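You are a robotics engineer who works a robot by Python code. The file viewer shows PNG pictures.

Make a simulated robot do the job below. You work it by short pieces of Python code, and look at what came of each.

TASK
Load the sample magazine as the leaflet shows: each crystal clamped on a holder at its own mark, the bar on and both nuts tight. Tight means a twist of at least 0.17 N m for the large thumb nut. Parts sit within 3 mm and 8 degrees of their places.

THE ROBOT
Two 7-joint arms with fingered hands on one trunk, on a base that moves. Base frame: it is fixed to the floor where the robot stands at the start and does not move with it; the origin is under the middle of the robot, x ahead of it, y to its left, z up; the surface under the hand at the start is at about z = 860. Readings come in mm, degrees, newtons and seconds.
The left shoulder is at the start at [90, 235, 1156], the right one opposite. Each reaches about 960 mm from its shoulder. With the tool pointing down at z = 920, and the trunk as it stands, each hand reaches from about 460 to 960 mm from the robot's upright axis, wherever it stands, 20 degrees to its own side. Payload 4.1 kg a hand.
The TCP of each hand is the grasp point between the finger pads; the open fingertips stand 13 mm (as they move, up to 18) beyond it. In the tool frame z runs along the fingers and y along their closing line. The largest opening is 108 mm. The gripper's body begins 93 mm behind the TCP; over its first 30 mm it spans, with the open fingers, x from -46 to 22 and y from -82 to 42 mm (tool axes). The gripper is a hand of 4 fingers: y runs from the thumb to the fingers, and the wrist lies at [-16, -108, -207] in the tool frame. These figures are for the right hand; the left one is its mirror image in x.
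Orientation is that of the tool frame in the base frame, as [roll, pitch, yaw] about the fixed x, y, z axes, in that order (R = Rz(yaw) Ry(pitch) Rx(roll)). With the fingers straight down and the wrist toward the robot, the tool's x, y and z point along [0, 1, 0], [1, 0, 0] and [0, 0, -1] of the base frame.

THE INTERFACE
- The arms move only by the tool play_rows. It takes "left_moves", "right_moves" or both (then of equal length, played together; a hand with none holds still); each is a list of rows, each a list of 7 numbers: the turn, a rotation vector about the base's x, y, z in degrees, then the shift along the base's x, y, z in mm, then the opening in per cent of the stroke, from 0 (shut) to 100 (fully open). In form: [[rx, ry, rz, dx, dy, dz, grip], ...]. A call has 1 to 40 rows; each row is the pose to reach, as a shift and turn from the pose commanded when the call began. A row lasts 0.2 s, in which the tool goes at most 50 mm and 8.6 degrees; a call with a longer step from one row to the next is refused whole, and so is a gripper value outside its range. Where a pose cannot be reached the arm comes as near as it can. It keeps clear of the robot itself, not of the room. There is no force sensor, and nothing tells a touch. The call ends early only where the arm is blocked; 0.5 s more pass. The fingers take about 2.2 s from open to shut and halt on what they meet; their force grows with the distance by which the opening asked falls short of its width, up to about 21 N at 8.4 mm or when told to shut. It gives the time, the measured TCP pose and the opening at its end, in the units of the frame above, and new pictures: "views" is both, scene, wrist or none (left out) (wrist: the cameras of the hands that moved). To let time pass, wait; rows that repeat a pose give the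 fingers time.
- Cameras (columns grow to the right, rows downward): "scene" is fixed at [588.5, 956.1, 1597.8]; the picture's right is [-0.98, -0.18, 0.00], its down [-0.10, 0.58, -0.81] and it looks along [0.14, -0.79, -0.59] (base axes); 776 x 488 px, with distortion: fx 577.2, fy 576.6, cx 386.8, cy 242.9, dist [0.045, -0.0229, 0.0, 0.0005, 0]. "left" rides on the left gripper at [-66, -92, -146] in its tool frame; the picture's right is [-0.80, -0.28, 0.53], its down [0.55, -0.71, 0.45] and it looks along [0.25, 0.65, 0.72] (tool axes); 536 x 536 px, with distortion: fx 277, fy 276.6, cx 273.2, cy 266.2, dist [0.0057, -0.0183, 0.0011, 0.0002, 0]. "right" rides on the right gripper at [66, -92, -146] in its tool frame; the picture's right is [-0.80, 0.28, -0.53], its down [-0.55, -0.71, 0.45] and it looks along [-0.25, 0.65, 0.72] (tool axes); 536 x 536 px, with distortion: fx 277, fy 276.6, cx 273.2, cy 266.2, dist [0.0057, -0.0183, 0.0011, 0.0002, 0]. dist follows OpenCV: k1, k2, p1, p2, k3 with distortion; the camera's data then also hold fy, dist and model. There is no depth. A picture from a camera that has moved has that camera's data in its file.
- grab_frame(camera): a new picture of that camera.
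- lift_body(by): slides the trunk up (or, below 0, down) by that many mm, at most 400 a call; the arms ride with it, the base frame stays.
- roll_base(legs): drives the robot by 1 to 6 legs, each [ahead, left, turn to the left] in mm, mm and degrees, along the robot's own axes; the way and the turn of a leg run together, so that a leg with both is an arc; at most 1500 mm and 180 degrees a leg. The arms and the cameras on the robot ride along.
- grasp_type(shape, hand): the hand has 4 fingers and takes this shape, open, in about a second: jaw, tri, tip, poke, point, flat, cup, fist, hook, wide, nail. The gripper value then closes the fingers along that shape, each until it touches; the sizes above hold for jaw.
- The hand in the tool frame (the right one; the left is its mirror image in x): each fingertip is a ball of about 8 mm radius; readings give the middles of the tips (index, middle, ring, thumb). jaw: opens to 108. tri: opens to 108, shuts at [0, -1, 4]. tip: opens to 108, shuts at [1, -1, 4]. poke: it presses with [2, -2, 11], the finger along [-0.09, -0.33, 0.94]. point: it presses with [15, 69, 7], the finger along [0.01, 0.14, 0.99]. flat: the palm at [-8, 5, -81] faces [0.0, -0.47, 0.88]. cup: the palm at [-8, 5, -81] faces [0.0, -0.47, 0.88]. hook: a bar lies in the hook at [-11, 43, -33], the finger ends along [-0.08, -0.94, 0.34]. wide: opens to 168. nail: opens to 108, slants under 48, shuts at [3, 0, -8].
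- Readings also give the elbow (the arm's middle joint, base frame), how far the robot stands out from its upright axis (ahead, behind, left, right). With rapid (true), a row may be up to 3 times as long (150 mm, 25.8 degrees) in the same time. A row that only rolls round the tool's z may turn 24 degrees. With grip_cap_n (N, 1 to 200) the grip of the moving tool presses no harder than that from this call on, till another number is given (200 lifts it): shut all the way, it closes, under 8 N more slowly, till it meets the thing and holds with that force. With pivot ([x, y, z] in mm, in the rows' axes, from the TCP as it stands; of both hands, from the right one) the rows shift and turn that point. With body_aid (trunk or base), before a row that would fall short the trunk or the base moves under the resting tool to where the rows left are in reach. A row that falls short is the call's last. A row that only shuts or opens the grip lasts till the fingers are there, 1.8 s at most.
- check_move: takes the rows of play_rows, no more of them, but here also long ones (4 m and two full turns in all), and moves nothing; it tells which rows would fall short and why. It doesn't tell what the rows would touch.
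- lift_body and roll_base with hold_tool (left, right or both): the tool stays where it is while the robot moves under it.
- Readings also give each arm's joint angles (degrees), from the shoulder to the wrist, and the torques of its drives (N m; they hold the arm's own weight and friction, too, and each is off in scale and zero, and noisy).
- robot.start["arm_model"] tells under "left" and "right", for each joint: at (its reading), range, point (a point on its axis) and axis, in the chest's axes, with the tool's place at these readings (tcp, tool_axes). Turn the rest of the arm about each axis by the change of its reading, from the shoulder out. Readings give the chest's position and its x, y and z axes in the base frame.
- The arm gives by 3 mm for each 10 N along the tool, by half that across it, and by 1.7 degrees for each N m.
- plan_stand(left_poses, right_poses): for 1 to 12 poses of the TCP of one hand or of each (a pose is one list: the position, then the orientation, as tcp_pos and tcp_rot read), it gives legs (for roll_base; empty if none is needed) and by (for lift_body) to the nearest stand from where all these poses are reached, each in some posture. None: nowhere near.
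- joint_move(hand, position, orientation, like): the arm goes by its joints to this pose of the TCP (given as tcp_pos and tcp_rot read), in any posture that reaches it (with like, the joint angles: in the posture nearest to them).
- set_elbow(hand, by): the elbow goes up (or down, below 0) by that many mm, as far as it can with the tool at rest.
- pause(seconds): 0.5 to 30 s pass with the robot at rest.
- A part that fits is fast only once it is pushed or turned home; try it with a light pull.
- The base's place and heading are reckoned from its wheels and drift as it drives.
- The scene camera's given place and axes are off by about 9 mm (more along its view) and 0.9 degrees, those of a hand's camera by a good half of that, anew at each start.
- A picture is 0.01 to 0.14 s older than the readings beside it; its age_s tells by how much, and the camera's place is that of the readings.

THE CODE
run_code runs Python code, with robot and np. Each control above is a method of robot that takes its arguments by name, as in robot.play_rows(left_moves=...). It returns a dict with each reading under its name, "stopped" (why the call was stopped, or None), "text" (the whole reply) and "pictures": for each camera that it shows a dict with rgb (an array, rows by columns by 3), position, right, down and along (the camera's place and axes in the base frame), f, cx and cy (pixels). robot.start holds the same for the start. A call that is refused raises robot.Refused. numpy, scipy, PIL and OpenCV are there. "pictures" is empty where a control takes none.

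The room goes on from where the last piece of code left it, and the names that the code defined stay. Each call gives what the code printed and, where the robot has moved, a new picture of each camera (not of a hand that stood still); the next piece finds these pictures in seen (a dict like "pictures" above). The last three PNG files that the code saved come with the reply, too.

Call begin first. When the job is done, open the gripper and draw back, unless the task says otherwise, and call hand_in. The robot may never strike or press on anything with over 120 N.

Request:
begin()

```text
The code runs in /workdir/runs/start0.
t: 0.0
left_tcp_pos: [579.7, 345.9, 1206.6]
left_tcp_rot: [-179.9, 0.0, 89.9]
left_opening: 107.7
left_shape: jaw
left_fingertips: [[-9.5, 61.1, 4.4], [9.8, 62.6, 3.9], [27.1, 62.4, -0.7], [7.2, -61.3, 2.1]]
left_joint angles: [67.4, 78.2, -23.4, 120.0, 82.2, -100.5, 53.2]
left_joint torques: [15.77, 9.09, 10.92, -3.88, -1.07, 0.69, 0.08]
left_elbow: [284.0, 564.0, 1205.5]
right_tcp_pos: [546.4, -234.5, 1196.2]
right_tcp_rot: [-180.0, 0.1, 90.0]
right_opening: 107.9
right_shape: jaw
right_fingertips: [[9.6, 61.0, 3.3], [-9.7, 62.2, 4.1], [-27.6, 62.5, -0.3], [-7.4, -60.8, 2.6]]
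right_joint angles: [80.9, 70.3, -31.9, 107.4, -100.5, 104.1, -130.0]
right_joint torques: [22.07, 4.33, 9.68, -3.01, 0.11, -0.77, 0.08]
right_elbow: [337.2, -519.6, 1234.9]
trunk travel left (down, up): [-650.0, 290.0]
robot x, y, heading: [-0.4, 1.5, 0.1]
stands out: [661.0, 289.0, 644.0, 602.0]
chest position: [3.8, -0.3, 1143.1]
chest axes: [[1.0, 0.0, -0.0038], [0.0, 1.0, -0.0003], [0.0038, 0.0003, 1.0]]
at 0 s; pictures: scene, right, left
```

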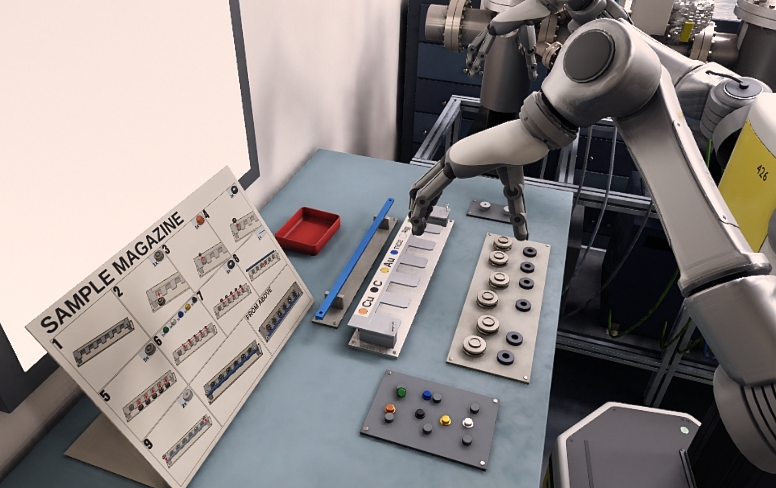

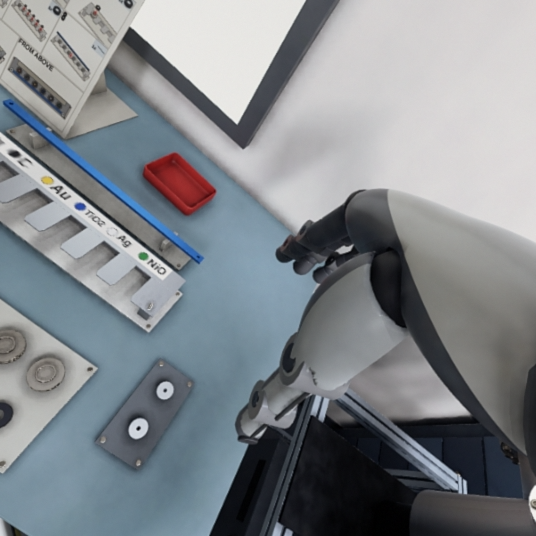

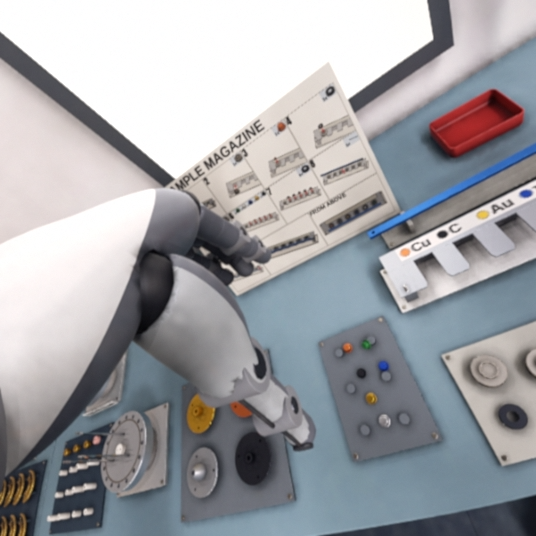

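```python
import numpy as np, cv2, os, json
from PIL import Image
print(os.getcwd())
print(robot.start.keys())
P=robot.start['pictures']
for k,v in P.items():
    print(k,{a:(b if a!='rgb' else b.shape) for a,b in v.items()})
def crop(pic,x0,y0,x1,y1,s,name):
    im=Image.fromarray(pic['rgb'] if isinstance(pic,dict) else pic).crop((x0,y0,x1,y1))
    im=im.resize((int((x1-x0)*s),int((y1-y0)*s)),Image.LANCZOS); im.save(name)
crop(P['scene'],20,160,320,488,4,'a.png')
crop(P['scene'],290,180,570,480,4,'b.png')
crop(P['left'],160,50,420,310,4,'c.png')
print(robot.start['arm_model'])
```

```text
/workdir/runs/start0
dict_keys(['stopped', 'text', 't', 'left_tcp_pos', 'left_tcp_rot', 'left_opening', 'left_shape', 'left_fingertips', 'left_joint angles', 'left_joint torques', 'left_elbow', 'right_tcp_pos', 'right_tcp_rot', 'right_opening', 'right_shape', 'right_fingertips', 'right_joint angles', 'right_joint torques', 'right_elbow', 'trunk travel left (down, up)', 'robot x, y, heading', 'stands out', 'chest position', 'chest axes', 'pictures', 'arm_model'])
scene {'position': array([ 588.5,  956.1, 1597.8]), 'right': array([-0.9843, -0.1764,  0.    ]), 'down': array([-0.1044,  0.5825, -0.8061]), 'along': array([ 0.1422, -0.7934, -0.5918]), 'f': 577.2, 'cx': 386.8, 'cy': 242.9, 'fy': 576.6, 'dist': array([ 0.045 , -0.0229,  0.    ,  0.0005,  0.    ]), 'model': 'radial', 'age_s': 0.071, 'rgb': (488, 776, 3)}
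right {'position': array([ 455.8, -169.4, 1342.5]), 'right': array([ 0.2834, -0.7976,  0.5325]), 'down': array([-0.7063, -0.5492, -0.4467]), 'along': array([ 0.6487, -0.2495, -0.719 ]), 'f': 277.0, 'cx': 273.2, 'cy': 266.2, 'fy': 276.6, 'dist': array([ 0.0057, -0.0183,  0.0011,  0.0002,  0.    ]), 'model': 'radial', 'age_s': 0.037, 'rgb': (536, 536, 3)}
left {'position': array([ 487.3,  280.1, 1353.3]), 'right': array([-0.2829, -0.7988, -0.5309]), 'down': array([-0.7057,  0.5483, -0.4489]), 'along': array([ 0.6497,  0.2476, -0.7188]), 'f': 277.0, 'cx': 273.2, 'cy': 266.2, 'fy': 276.6, 'dist': array([ 0.0057, -0.0183,  0.0011,  0.0002,  0.    ]), 'model': 'radial', 'age_s': 0.044, 'rgb': (536, 536, 3)}
{'left': {'at': [67.41, 78.19, -23.44, 119.96, 82.2, -100.46, 53.17], 'range': [[-66.0, 170.0], [-23.0, 147.0], [-147.0, 147.0], [2.0, 144.0], [-164.0, 164.0], [-115.0, 115.0], [-172.0, 172.0]], 'point': [[65.7, 165.3, 0.6], [85.7, 235.0, 13.5], [137.1, 337.2, 23.0], [278.1, 563.5, 64.8], [338.8, 498.4, 130.0], [460.7, 360.8, 274.4], [494.1, 360.8, 230.7]], 'axis': [[0.0011, -0.9553, -0.2958], [0.3809, -0.2731, 0.8834], [-0.4473, -0.8906, -0.0825], [0.591, -0.225, -0.7747], [-0.3583, 0.7872, -0.502], [-0.6359, -0.5994, -0.4861], [-0.6071, -0.0003, 0.7946]], 'slides': [False, False, False, False, False, False, False], 'tcp': [570.3, 344.7, 68.1], 'tool_axes': [[-0.0001, 1.0, 0.0002], [1.0, 0.0001, 0.0067], [0.0067, 0.0002, -1.0]]}, 'right': {'at': [80.93, 70.3, -31.89, 107.39, -100.49, 104.12, -129.95], 'range': [[-66.0, 170.0], [-23.0, 147.0], [-147.0, 147.0], [2.0, 144.0], [-164.0, 164.0], [-115.0, 115.0], [-172.0, 172.0]], 'point': [[65.7, -166.0, 0.5], [87.1, -234.2, 18.1], [155.1, -325.2, 35.1], [331.1, -520.7, 95.1], [390.8, -461.0, 166.0], [428.8, -252.3, 264.1], [462.2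, -252.3, 220.4]], 'axis': [[-0.0011, -0.9554, 0.2952], [-0.1541, -0.2915, -0.9441], [0.5922, -0.7921, 0.1479], [-0.5901, -0.3013, 0.749], [0.3466, 0.7434, 0.5721], [-0.6095, 0.6421, -0.465], [0.6069, 0.0005, -0.7948]], 'slides': [False, False, False, False, False, False, False], 'tcp': [538.4, -236.0, 57.9], 'tool_axes': [[-0.0004, 1.0, 0.0003], [1.0, 0.0004, 0.0064], [0.0064, 0.0004, -1.0]]}}
at 0 s; pictures: a.png, b.png, c.png
```

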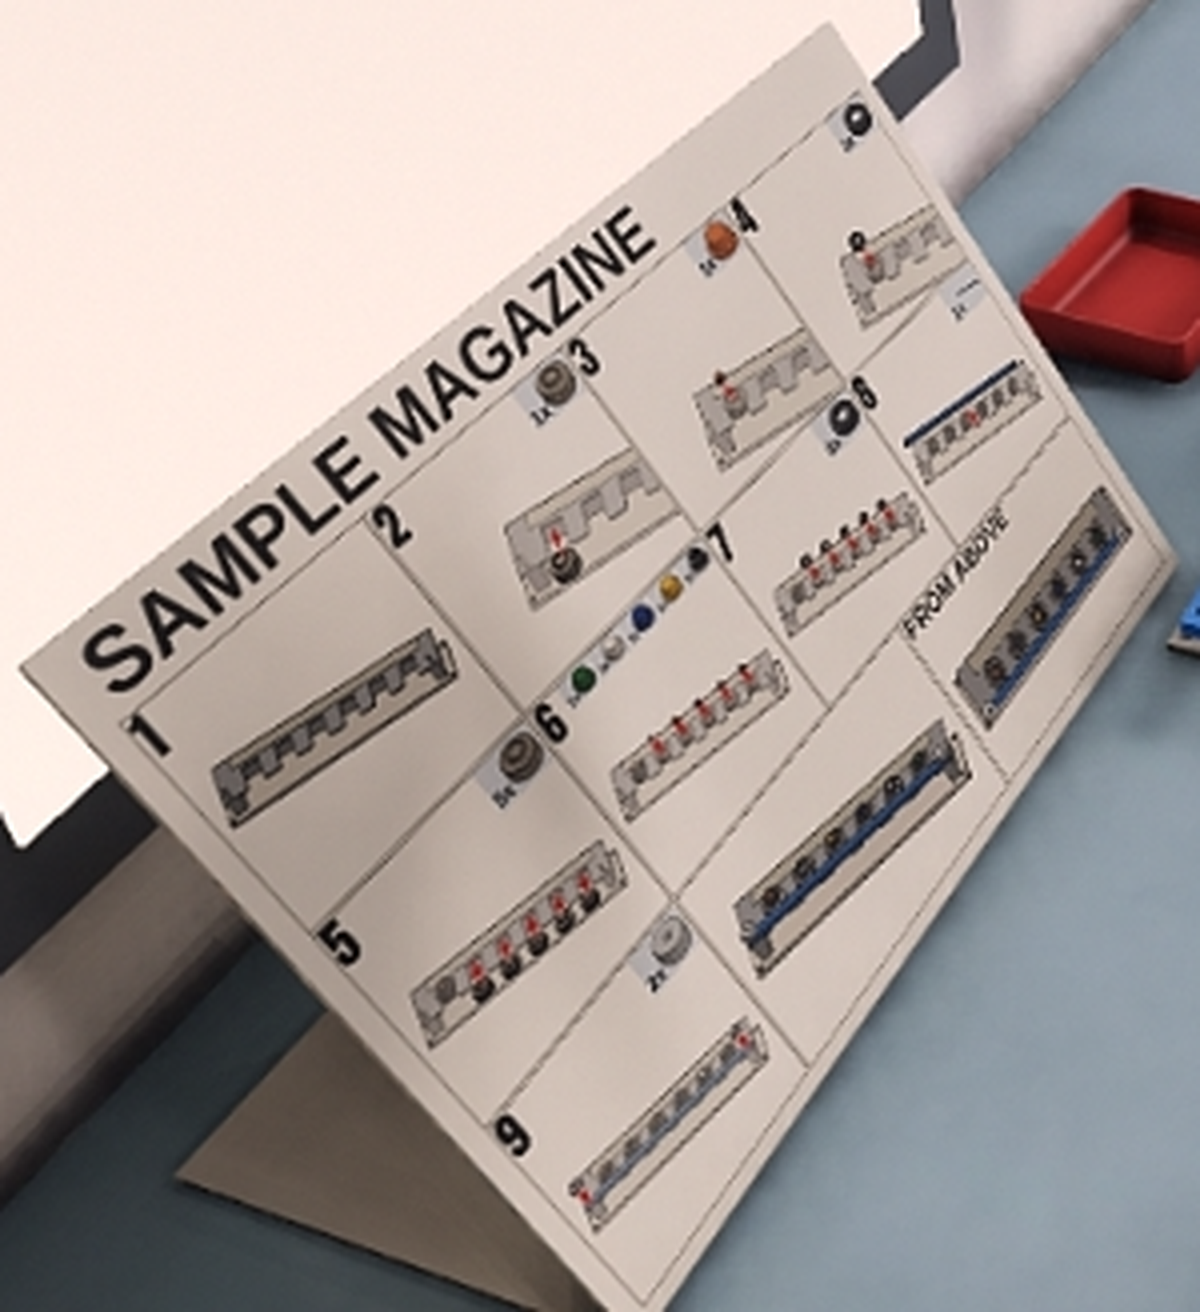

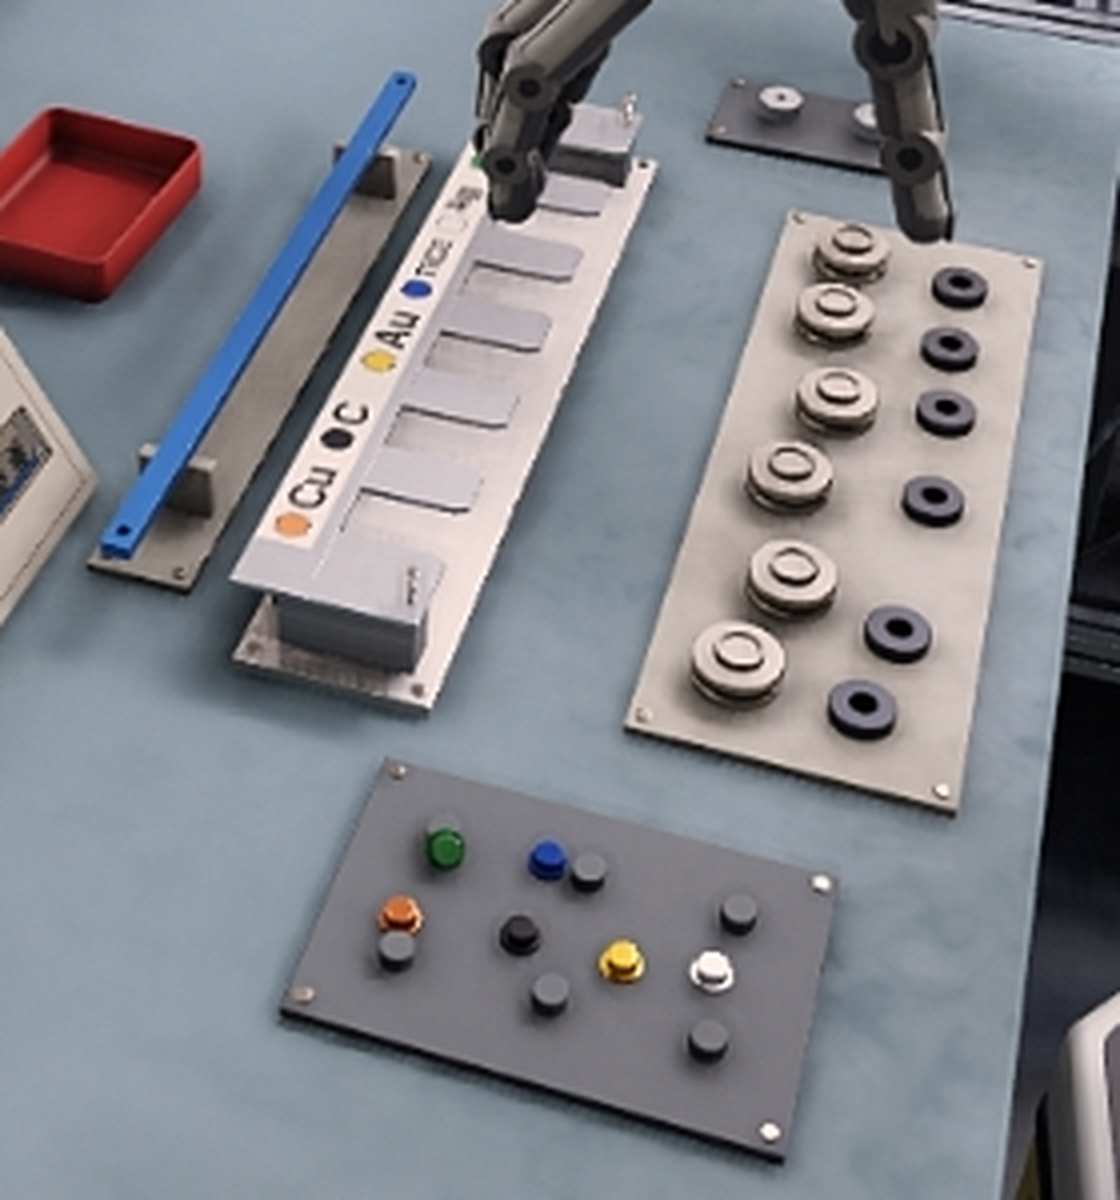

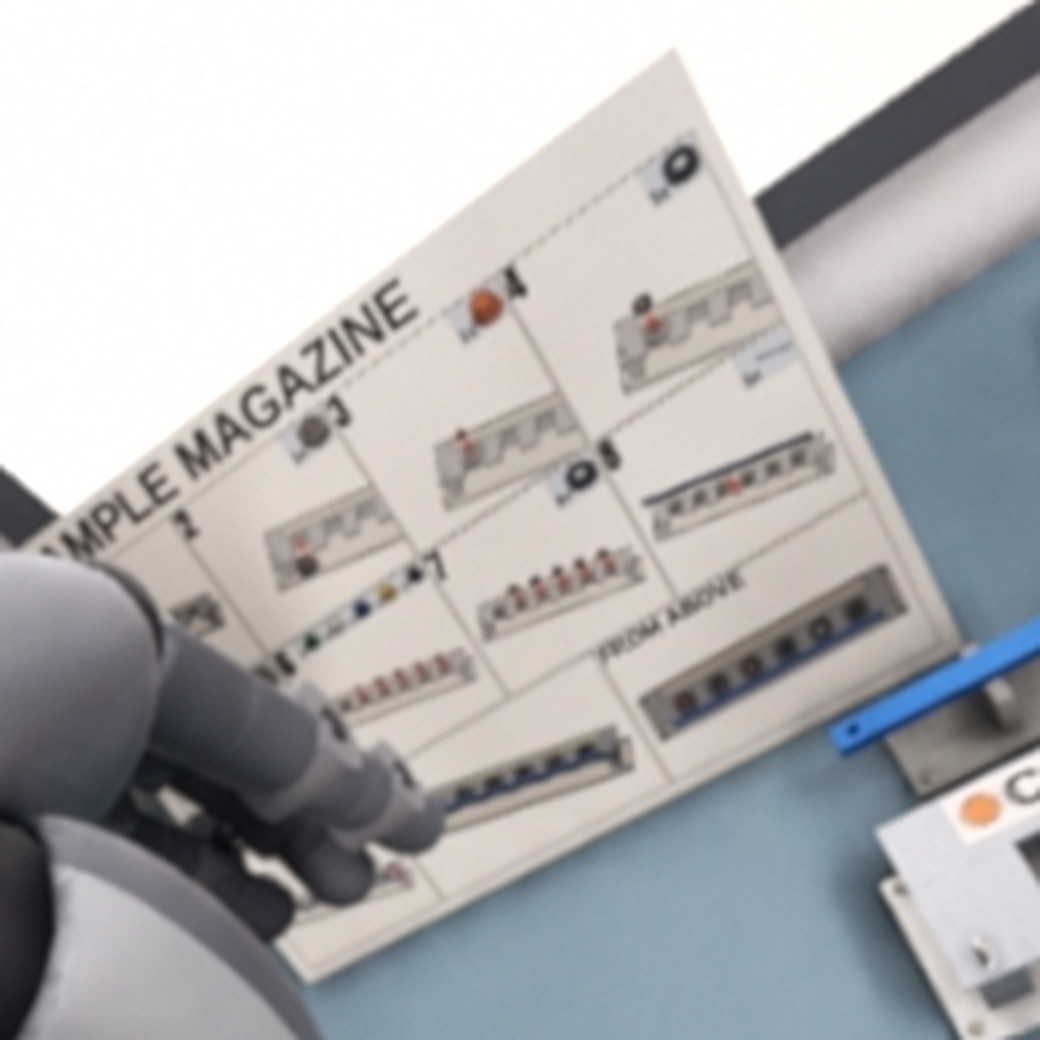

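```python
from scipy.spatial.transform import Rotation as Rot
from scipy.optimize import least_squares
np.set_printoptions(precision=2,suppress=True,linewidth=160)
def Kmat(p): return np.array([[p['f'],0,p['cx']],[0,p.get('fy',p['f']),p['cy']],[0,0,1.]])
def Rcam(p): return np.array([p['right'],p['down'],p['along']]).T
def ray(p,u,v):
    xy=cv2.undistortPoints(np.array([[[u,v]]],float),Kmat(p),np.array(p['dist'],float))[0,0]
    d=Rcam(p)@np.array([xy[0],xy[1],1.]); return d/np.linalg.norm(d)
def hit(p,u,v,z):
    d=ray(p,u,v); o=np.array(p['position']); return o+d*(z-o[2])/d[2]
def proj(p,X):
    X=np.atleast_2d(np.array(X,float)); c=(X-p['position'])@Rcam(p)
    uv,_=cv2.projectPoints(c,np.zeros(3),np.zeros(3),Kmat(p),np.array(p['dist'],float))
    return uv[:,0,:] if len(X)>1 else uv[0,0]
def tri(obs):
    A=np.zeros((3,3));b=np.zeros(3)
    for p,u,v in obs:
        d=ray(p,u,v);M=np.eye(3)-np.outer(d,d);A+=M;b+=M@p['position']
    X=np.linalg.solve(A,b)
    return X,[np.round(proj(p,X)-[u,v],1).tolist() for p,u,v in obs]
S,L,R_=P['scene'],P['left'],P['right']
print('leaflet TR',tri([(S,227,165),(L,328,62)]))
print('leaflet BR',tri([(S,314,301),(L,401,211)]))
print('leaflet BL',tri([(S,183,492),(L,237,295)]))
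print('green',tri([(S,401.5,392),(L,368,343)]))
print('white',tri([(S,468,422.5),(L,385,420)]))
print('Cu mark',tri([(S,363,311),(L,405,252)]))
print('bar L',tri([(S,320.5,312.5),(L,373,232.5)]))
print('bar R',tri([(S,390,200),(R_,199,258)]))
print('nut',tri([(S,485,204),(R_,165,390)]))
print('holder',tri([(S,474.5,343),(L,488,370)]))
print('ring',tri([(S,505.5,356),(L,513,416)]))
for n,uv in dict(tl=(387,369),tr=(499,399),br=(486,469),bl=(360,433),h1=(446,361),h2=(529,382),h3=(550,244),h4=(487,232),m1=(348,345),m2=(397,357),m3=(454,220)).items(): print(n,hit(S,*uv,864))
```

```text
leaflet TR (array([1018.13,  130.  , 1116.55]), [[-0.5, -1.9], [0.3, 2.3]])
leaflet BR (array([880.98, 142.76, 830.59]), [[-0.3, -0.4], [0.1, 0.4]])
leaflet BL (array([934.75, 574.44, 852.46]), [[2.6, 2.6], [-0.5, -1.9]])
green (array([670.68, 342.91, 838.59]), [[2.0, 1.2], [-0.7, -2.1]])
white (array([556.76, 379.89, 835.17]), [[4.1, 1.5], [-1.7, -4.6]])
Cu mark (array([768.12, 198.31, 871.69]), [[0.2, 0.3], [-0.1, -0.3]])
bar L (array([842.04, 220.11, 875.77]), [[0.2, 0.3], [-0.1, -0.4]])
bar R (array([ 783.8 , -180.39,  875.57]), [[0.3, 0.3], [0.4, -0.3]])
nut (array([ 558.9 , -251.51,  843.86]), [[1.8, 0.7], [2.0, -2.6]])
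holder (array([557.29, 212.56, 839.91]), [[2.9, 1.1], [-2.1, -3.9]])
ring (array([499.72, 223.16, 829.23]), [[4.0, 1.0], [-3.3, -5.5]])
tl [702.34 319.21 864.  ]
tr [519.31 347.83 864.  ]
br [534.82 472.5  864.  ]
bl [720.02 447.04 864.  ]
h1 [608.07 284.47 864.  ]
h2 [472.6  304.93 864.  ]
h3 [421.25 -85.21 864.  ]
h4 [ 554.87 -106.54  864.  ]
m1 [778.19 278.01 864.  ]
m2 [690.34 290.3  864.  ]
m3 [ 630.24 -141.09  864.  ]
at 0 s; pictures: none, as the robot has not moved
```

```python
import time, pickle
def RE(e): return Rot.from_euler('xyz',e,degrees=True).as_matrix()
def RV(v): return Rot.from_rotvec(np.array(v,float),degrees=True).as_matrix()
def EUL(R): return Rot.from_matrix(R).as_euler('xyz',degrees=True)
R0=np.array([[0,1,0],[1,0,0],[0,0,-1.]]).T
cmd={h:dict(p=np.array(robot.start[h+'_tcp_pos']),R=RE(robot.start[h+'_tcp_rot']),g=100.) for h in('left','right')}
last=dict(robot.start)
LOG=[]   # all pictures with readings
def rec(r):
    global last
    last={**last,**r}
    for k,p in r.get('pictures',{}).items():
        p=dict(p); p['cam']=k; p['t']=r.get('t')
        if k!='scene':
            p['tp']=np.array(last[k+'_tcp_pos']); p['tR']=RE(last[k+'_tcp_rot']); p['tips']=np.array(last[k+'_fingertips']); p['shape']=last[k+'_shape']; p['q']=np.array(last[k+'_joint angles'])
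        p['id']=len(LOG); LOG.append(p); r['pictures'][k]=p
    return r
rec(dict(robot.start,pictures=dict(robot.start['pictures'])))
def mkrows(h,wps,step=30,astep=6):
    c=cmd[h]; p0,Rr=c['p'].copy(),c['R'].copy(); rows=[]; pa,Ra,ga=p0,Rr,c['g']
    for w in wps:
        pb=pa if w.get('p') is None else np.array(w['p'],float); Rb=Ra if w.get('R') is None else w['R']; gb=ga if w.get('g') is None else w['g']
        rv=Rot.from_matrix(Rb@Ra.T).as_rotvec(degrees=True)
        n=max(1,int(np.ceil(np.linalg.norm(pb-pa)/w.get('step',step)-1e-9)),int(np.ceil(np.linalg.norm(rv)/w.get('astep',astep)-1e-9)),w.get('n',1))
        for i in range(1,n+1):
            s=i/n; Ri=RV(rv*s)@Ra; pi=pa+(pb-pa)*s
            rows.append((pi,Ri,ga+(gb-ga)*s))
        pa,Ra,ga=pb,Rb,gb
    return rows
def rel(h,rows):
    c=cmd[h]
    return [[*map(float,Rot.from_matrix(Ri@c['R'].T).as_rotvec(degrees=True)),*map(float,pi-c['p']),float(g)] for pi,Ri,g in rows]
def sync(h):
    cmd[h]['p']=np.array(last[h+'_tcp_pos']); cmd[h]['R']=RE(last[h+'_tcp_rot'])
def status(h):
    p=np.array(last[h+'_tcp_pos']);Rm=RE(last[h+'_tcp_rot'])
    print(h,'t',last['t'],'p',p,'err',p-cmd[h]['p'],'rerr',Rot.from_matrix(Rm@cmd[h]['R'].T).as_rotvec(degrees=True),'open',last[h+'_opening'],'q',last[h+'_joint angles'])
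class Stop(Exception): pass
def path(h,wps,views='none',step=30,astep=6,quiet=False,**kw):
    rows=mkrows(h,wps,step,astep)
    while rows:
        ch,rows=rows[:40],rows[40:]
        r=rec(robot.play_rows(**{h+'_moves':rel(h,ch)},views=views if not rows else 'none',**kw))
        if r['stopped']:
            print('STOPPED',r['stopped']); print(r['text']); sync(h); cmd[h]['g']=ch[-1][2]; raise Stop(r['stopped'])
        cmd[h].update(p=ch[-1][0],R=ch[-1][1],g=ch[-1][2])
    if not quiet: status(h)
    return r
def go(h,p=None,R=None,g=None,n=1,**kw): return path(h,[dict(p=p,R=R,g=g,n=n)],**kw)
def chk(h,wps):
    rows=mkrows(h,wps,step=1e9,astep=90)
    r=robot.check_move(**{h+'_moves':rel(h,rows)}); print(r['text']); return r
def snap(cam):
    r=robot.grab_frame(camera=cam); r=rec(r); return r['pictures'][cam]
def Rz(a): return RV([0,0,a])
chk('left',[dict(p=[780,360,1100],R=R0),dict(p=[800,300,1000],R=R0),dict(p=[820,480,1000],R=R0)])
r=go('left',[760,380,1080],R0,views='wrist'); print(r['text'])
crop(r['pictures']['left'],0,0,536,536,2,'a.png')
```

```text
every row is in reach
left fingertips at the last pose, as now bent (base frame): [[879.0, 470.0, 997.0], [880.0, 489.0, 997.0], [880.0, 507.0, 1001.0], [757.0, 486.0, 999.0]]
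left t 2.8 p [ 758.4  379.9 1081.5] err [-1.6 -0.1  1.5] rerr [ 0.   0.1 -0.1] open 107.7 q [65.0, 61.7, -36.3, 90.4, 62.7, -83.9, 35.2]
t: 2.8
left_tcp_pos: [758.4, 379.9, 1081.5]
left_tcp_rot: [-179.9, 0.0, 89.9]
left_opening: 107.7
left_shape: jaw
left_fingertips: [[-9.5, 61.1, 4.4], [9.8, 62.6, 3.9], [27.1, 62.4, -0.7], [7.2, -61.3, 2.1]]
left_joint angles: [65.0, 61.7, -36.3, 90.4, 62.7, -83.9, 35.2]
left_joint torques: [23.38, 11.67, 11.96, 1.42, -1.01, 0.82, 0.1]
left_elbow: [355.8, 506.8, 1136.1]
right_tcp_pos: [546.2, -234.4, 1196.1]
right_tcp_rot: [-180.0, 0.1, 90.0]
right_opening: 107.9
right_shape: jaw
right_fingertips: [[9.6, 61.0, 3.3], [-9.7, 62.2, 4.1], [-27.6, 62.5, -0.3], [-7.4, -60.8, 2.6]]
right_joint angles: [81.0, 70.3, -31.9, 107.5, -100.4, 104.2, -129.9]
right_joint torques: [22.55, 4.24, 9.77, -2.93, 0.08, -0.72, 0.04]
right_elbow: [337.2, -519.6, 1234.9]
left joints allow a turn about the tool's z of: [80.0, -120.0]
trunk travel left (down, up): [-650.0, 290.0]
robot x, y, heading: [-0.4, 1.5, 0.1]
stands out: [841.0, 289.0, 590.0, 602.0]
chest position: [4.3, -0.4, 1143.1]
chest axes: [[1.0, 0.0, -0.0042], [0.0, 1.0, -0.0002], [0.0042, 0.0002, 1.0]]
at 3 s; pictures: scene, left, a.png
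```

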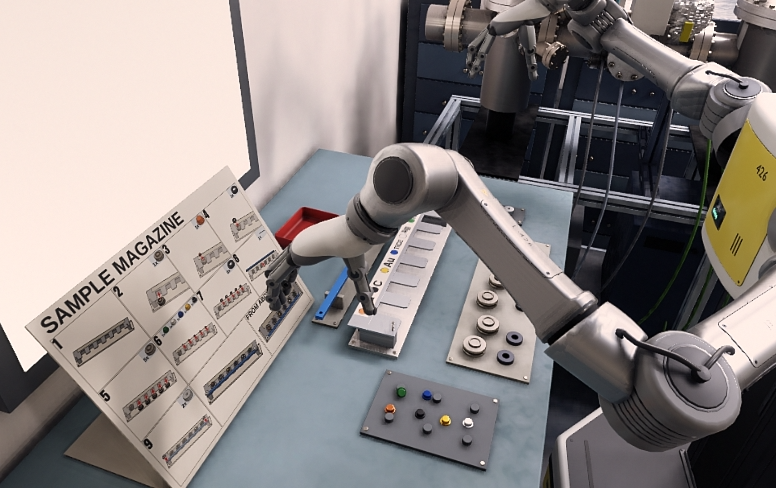

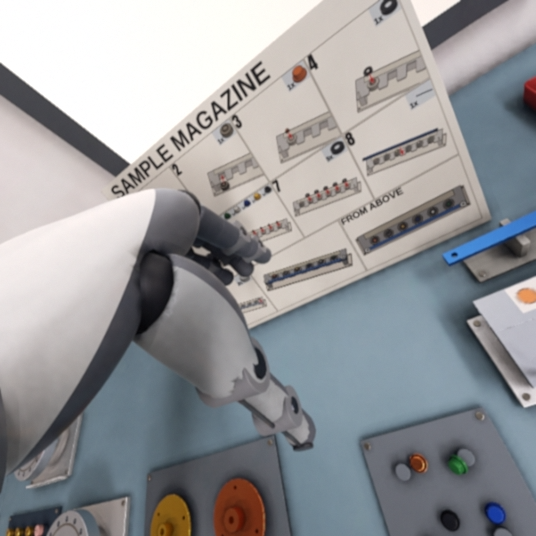

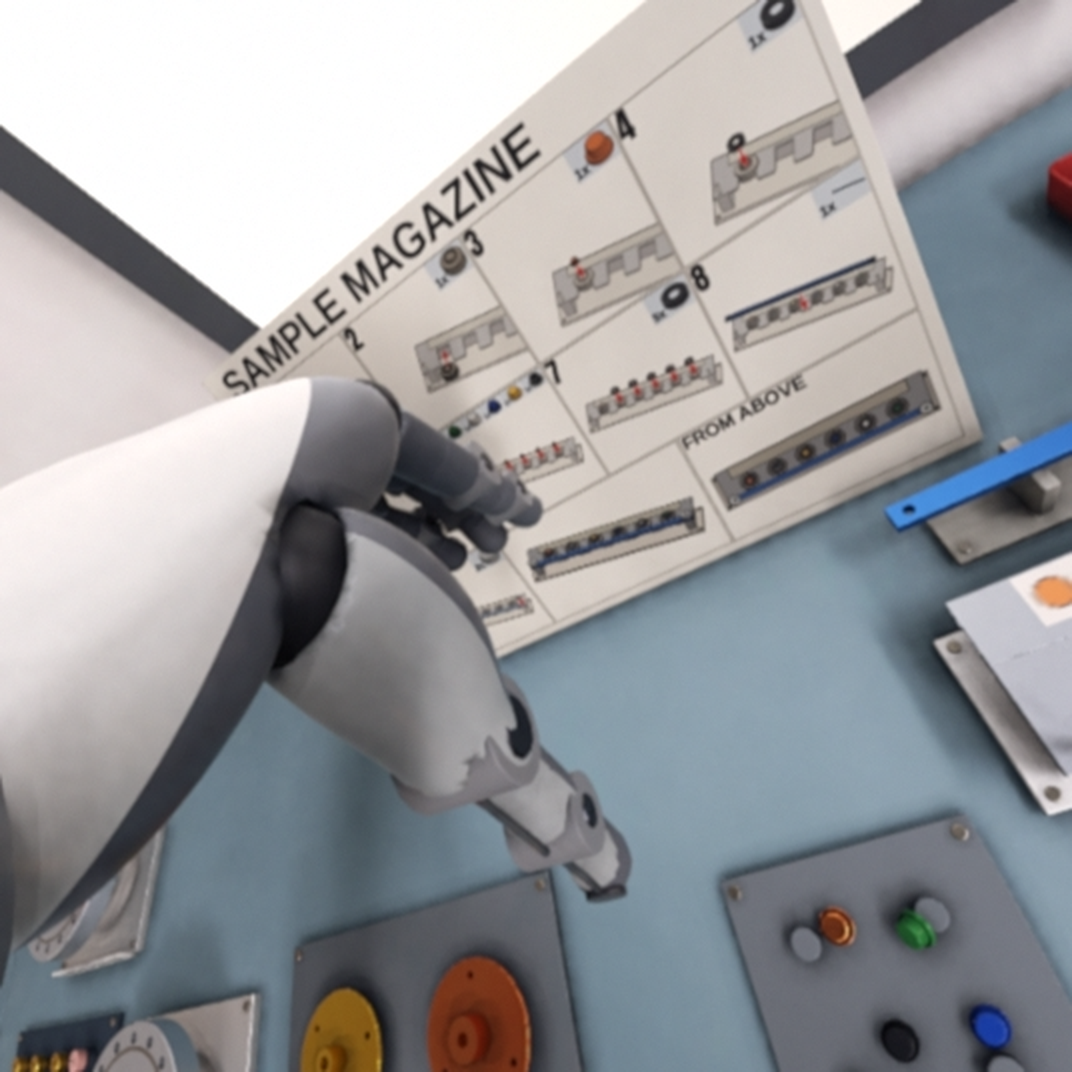

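```python
L1=r['pictures']['left']
print('BR',tri([(L,401,211),(L1,491,220)]))
print('Cu icon',tri([(L,281,126.5),(L1,299.5,73.5)]))
print('ring icon',tri([(L,330,90.5),(L1,388.5,6)]))
print('green',tri([(L,368,343),(L1,458,464)]))
print('Cu mark',tri([(L,405,252),(L1,527,295)]))
print('bar hole',tri([(L,373,232.5),(L1,454.5,255)]))
print('screw',tri([(L,381,320),(L1,479.5,415.5)]))
r=go('left',[780,520,1060],R0,views='wrist')
L2=r['pictures']['left']
crop(L2,0,0,536,536,2,'a.png')
```

```text
BR (array([850.94, 153.87, 870.17]), [[-0.2, 0.7], [0.3, -1.2]])
Cu icon (array([ 996.8 ,  252.69, 1093.44]), [[0.7, 0.3], [-1.2, -0.6]])
ring icon (array([ 986.32,  152.07, 1092.15]), [[0.6, 0.5], [-1.1, -1.0]])
green (array([654.48, 340.29, 873.8 ]), [[-0.5, 0.3], [0.9, -0.6]])
Cu mark (array([747.17, 204.38, 906.7 ]), [[0.0, -0.1], [-0.1, 0.1]])
bar hole (array([816.15, 224.56, 909.68]), [[0.0, -0.1], [-0.1, 0.0]])
screw (array([681.34, 300.77, 865.76]), [[0.1, -0.1], [-0.3, 0.2]])
left t 4.4 p [ 778.4  519.6 1060. ] err [-1.6 -0.4  0. ] rerr [-0.1  0.1 -0.2] open 107.7 q [64.0, 64.2, -33.8, 70.1, 67.9, -76.4, 13.8]
at 4 s; pictures: scene, left, a.png
```

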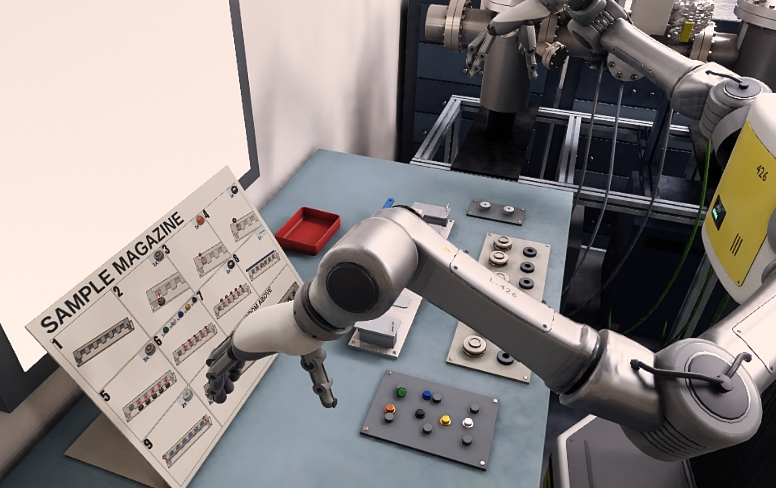

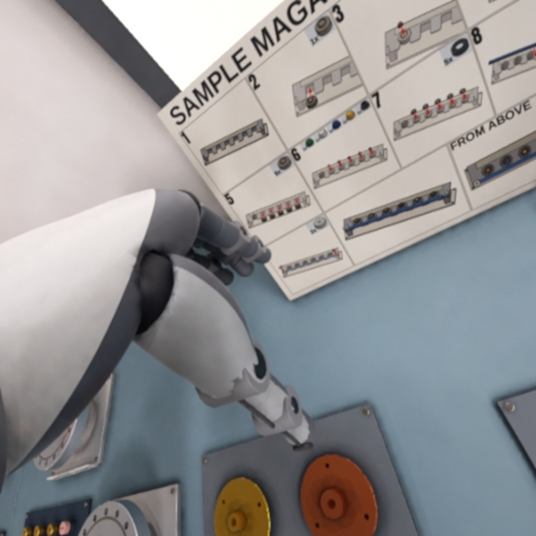

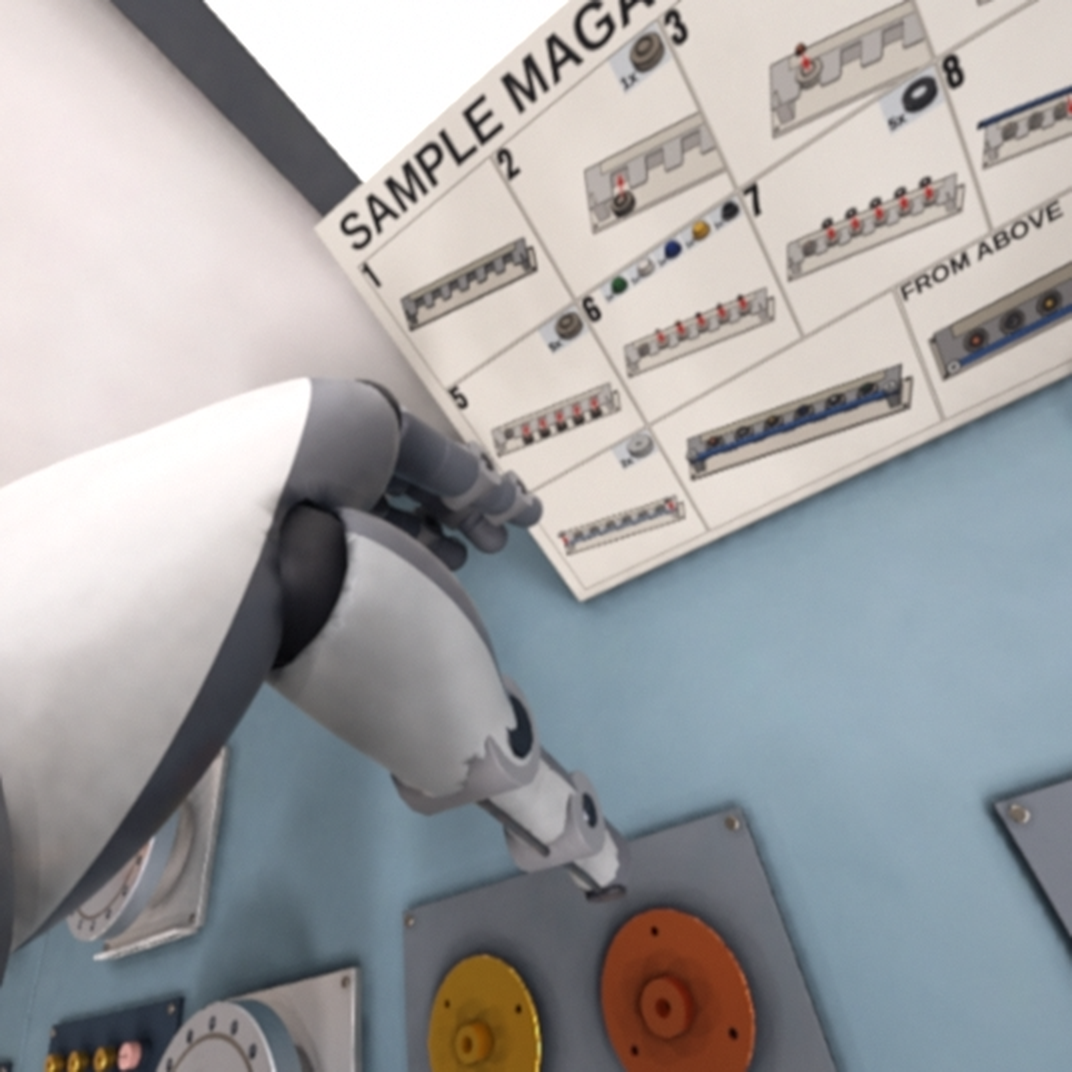

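```python
pts=[tri([(L,401,211),(L1,491,220)]),tri([(L,237,295),(L2,291,300)]),tri([(L1,101,191),(L2,158,115)]),tri([(L1,226.5,130),(L2,323,26)]),tri([(L1,337,147.5),(L2,459.5,47)]),tri([(L,281,126.5),(L1,299.5,73.5)]),tri([(L,330,90.5),(L1,388.5,6)])]
for p in pts: print(p)
X=np.array([p[0] for p in pts]); c=X.mean(0); n=np.linalg.svd(X-c)[2][2]; n*=-np.sign(n[0]); print(c,n,(X-c)@n)
LF=dict(c=c,n=n)
```

```text
(array([850.94, 153.87, 870.17]), [[-0.2, 0.7], [0.3, -1.2]])
(array([912.6 , 563.36, 870.93]), [[0.0, -0.2], [-0.0, 0.2]])
(array([1059.71,  543.79, 1124.94]), [[-0.3, -0.2], [0.3, 0.3]])
(array([1013.89,  351.59, 1092.2 ]), [[-0.4, -0.5], [0.4, 0.7]])
(array([ 955.15,  258.78, 1017.02]), [[-0.3, -0.4], [0.3, 0.6]])
(array([ 996.8 ,  252.69, 1093.44]), [[0.7, 0.3], [-1.2, -0.6]])
(array([ 986.32,  152.07, 1092.15]), [[0.6, 0.5], [-1.1, -1.0]])
[ 967.92  325.16 1022.98] [-0.85  0.12  0.51] [ 0.87 -0.67  0.61 -0.74 -0.36  2.23 -1.93]
at 4 s; pictures: none, as the robot has not moved
```

```python
def lfpos(y,z,d=72):
    n,c=LF['n'],LF['c']; x=c[0]+(d-n[1]*(y-c[1])-n[2]*(z-c[2]))/n[0]; return np.array([x,y,z])
Rl=Rz(-8)@R0
go('left',g=5)
ps=[lfpos(540,1000),lfpos(430,1010),lfpos(320,1010),lfpos(330,950),lfpos(440,930),lfpos(560,930)]
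print(ps)
chk('left',[dict(p=p,R=Rl) for p in ps])
```

```text
left t 7.2 p [ 778.5  519.4 1059.8] err [-1.5 -0.6 -0.2] rerr [ 0.   0.1 -0.1] open 4.2 q [64.0, 64.2, -33.9, 70.3, 67.8, -76.4, 13.9]
[array([ 900.9,  540. , 1000. ]), array([ 890.91,  430.  , 1010.  ]), array([ 874.95,  320.  , 1010.  ]), array([840.63, 330.  , 950.  ]), array([844.66, 440.  , 930.  ]), array([862.07, 560.  , 930.  ])]
left hand would fall short: row 1, 2, 6 (row 1: the arm is stretched; short by 57.0 mm and 4.0 degrees; no clear posture reaches the last pose from here; it does with the base 100.0 mm ahead and 0.0 to the left; it does with the tool turned by [18.0, -24.0, 0.0] degrees about the base axes; with body_aid the robot looks for a place from which the rows are in reach)
left fingertips at the last pose, as now bent (base frame): [[869.0, 550.0, 926.0], [872.0, 568.0, 927.0], [875.0, 584.0, 931.0], [850.0, 561.0, 927.0]]
at 7 s; pictures: scene, left
```

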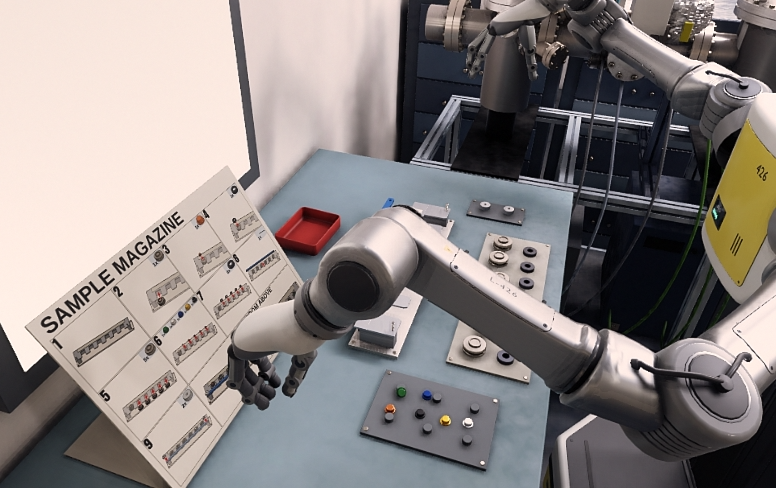

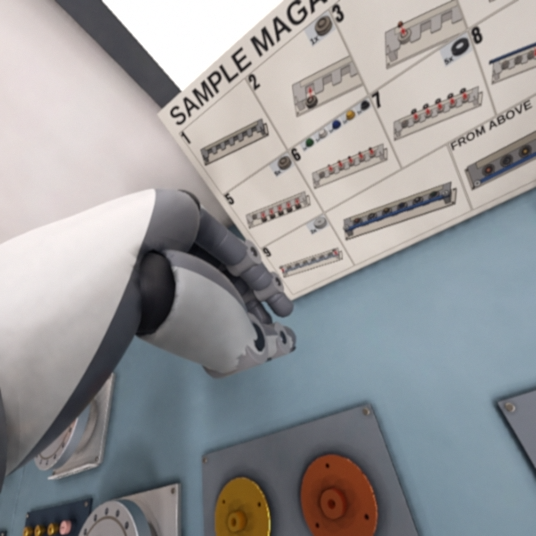

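```python
def rectify(p,o,ex,ey,w,h,s):
    gx,gy=np.meshgrid(np.arange(int(w*s))/s,np.arange(int(h*s))/s)
    X=o+gx[...,None]*ex+gy[...,None]*ey
    c=(X-p['position'])@Rcam(p); x=c[...,0]/c[...,2]; y=c[...,1]/c[...,2]
    k1,k2,p1,p2,k3=p['dist']; r2=x*x+y*y; f=1+k1*r2+k2*r2*r2
    xd=x*f+2*p1*x*y+p2*(r2+2*x*x); yd=y*f+p1*(r2+2*y*y)+2*p2*x*y
    u=(p['f']*xd+p['cx']).astype(np.float32); v=(p['fy']*yd+p['cy']).astype(np.float32)
    u[(r2>2.5)|(c[...,2]<=0)]=-10
    return cv2.remap(p['rgb'],u,v,cv2.INTER_CUBIC)
n=LF['n']; ex=np.cross([0,0,1],n); ex/=np.linalg.norm(ex); ex*=-np.sign(ex[1]); ey=np.cross(ex,n); ey*=-np.sign(ey[2])
o=np.array([1059.7,543.8,1124.9])
ps=[lfpos(480,930),lfpos(340,950),lfpos(300,1010),lfpos(400,1000,80)]
chk('left',[dict(p=p,R=Rl) for p in ps])
LFP=[]
for p in ps:
    r=go('left',p,Rl,views='wrist'); LFP.append(r['pictures']['left'])
Image.fromarray(rectify(LFP[0],o+ey*100,ex,ey,280,200,5)).save('a.png')
Image.fromarray(rectify(LFP[1],o+ey*100+ex*170,ex,ey,250,200,5)).save('b.png')
Image.fromarray(rectify(LFP[3],o+ey*30+ex*100,ex,ey,320,200,4.5)).save('c.png')
```

```text
every row is in reach
left fingertips at the last pose, as now bent (base frame): [[878.0, 390.0, 996.0], [881.0, 408.0, 997.0], [884.0, 424.0, 1001.0], [859.0, 401.0, 997.0]]
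left t 9.4 p [850.3 478.1 930.5] err [-0.16 -1.9   0.5 ] rerr [ 0.27 -0.24  0.3 ] open 3.9 q [65.7, 50.1, -40.6, 49.3, 68.9, -62.0, -1.2]
left t 11.5 p [840.  339.  950.5] err [-2.08 -1.    0.5 ] rerr [ 0.18 -0.13  0.4 ] open 3.9 q [63.3, 47.8, -41.8, 71.5, 57.3, -68.8, 22.4]
left t 12.4 p [ 870.1  299.5 1010.5] err [-1.95 -0.5   0.5 ] rerr [ 0.1  -0.01  0.4 ] open 3.9 q [73.1, 42.2, -42.9, 61.5, 58.4, -72.3, 20.4]
left t 13.8 p [ 869.6  401.5 1000.6] err [-1.61  1.5   0.6 ] rerr [-0.13 -0.18  0.3 ] open 3.9 q [72.5, 46.7, -41.4, 52.2, 64.9, -68.3, 7.2]
at 14 s; pictures: scene, left, a.png, b.png, c.png
```

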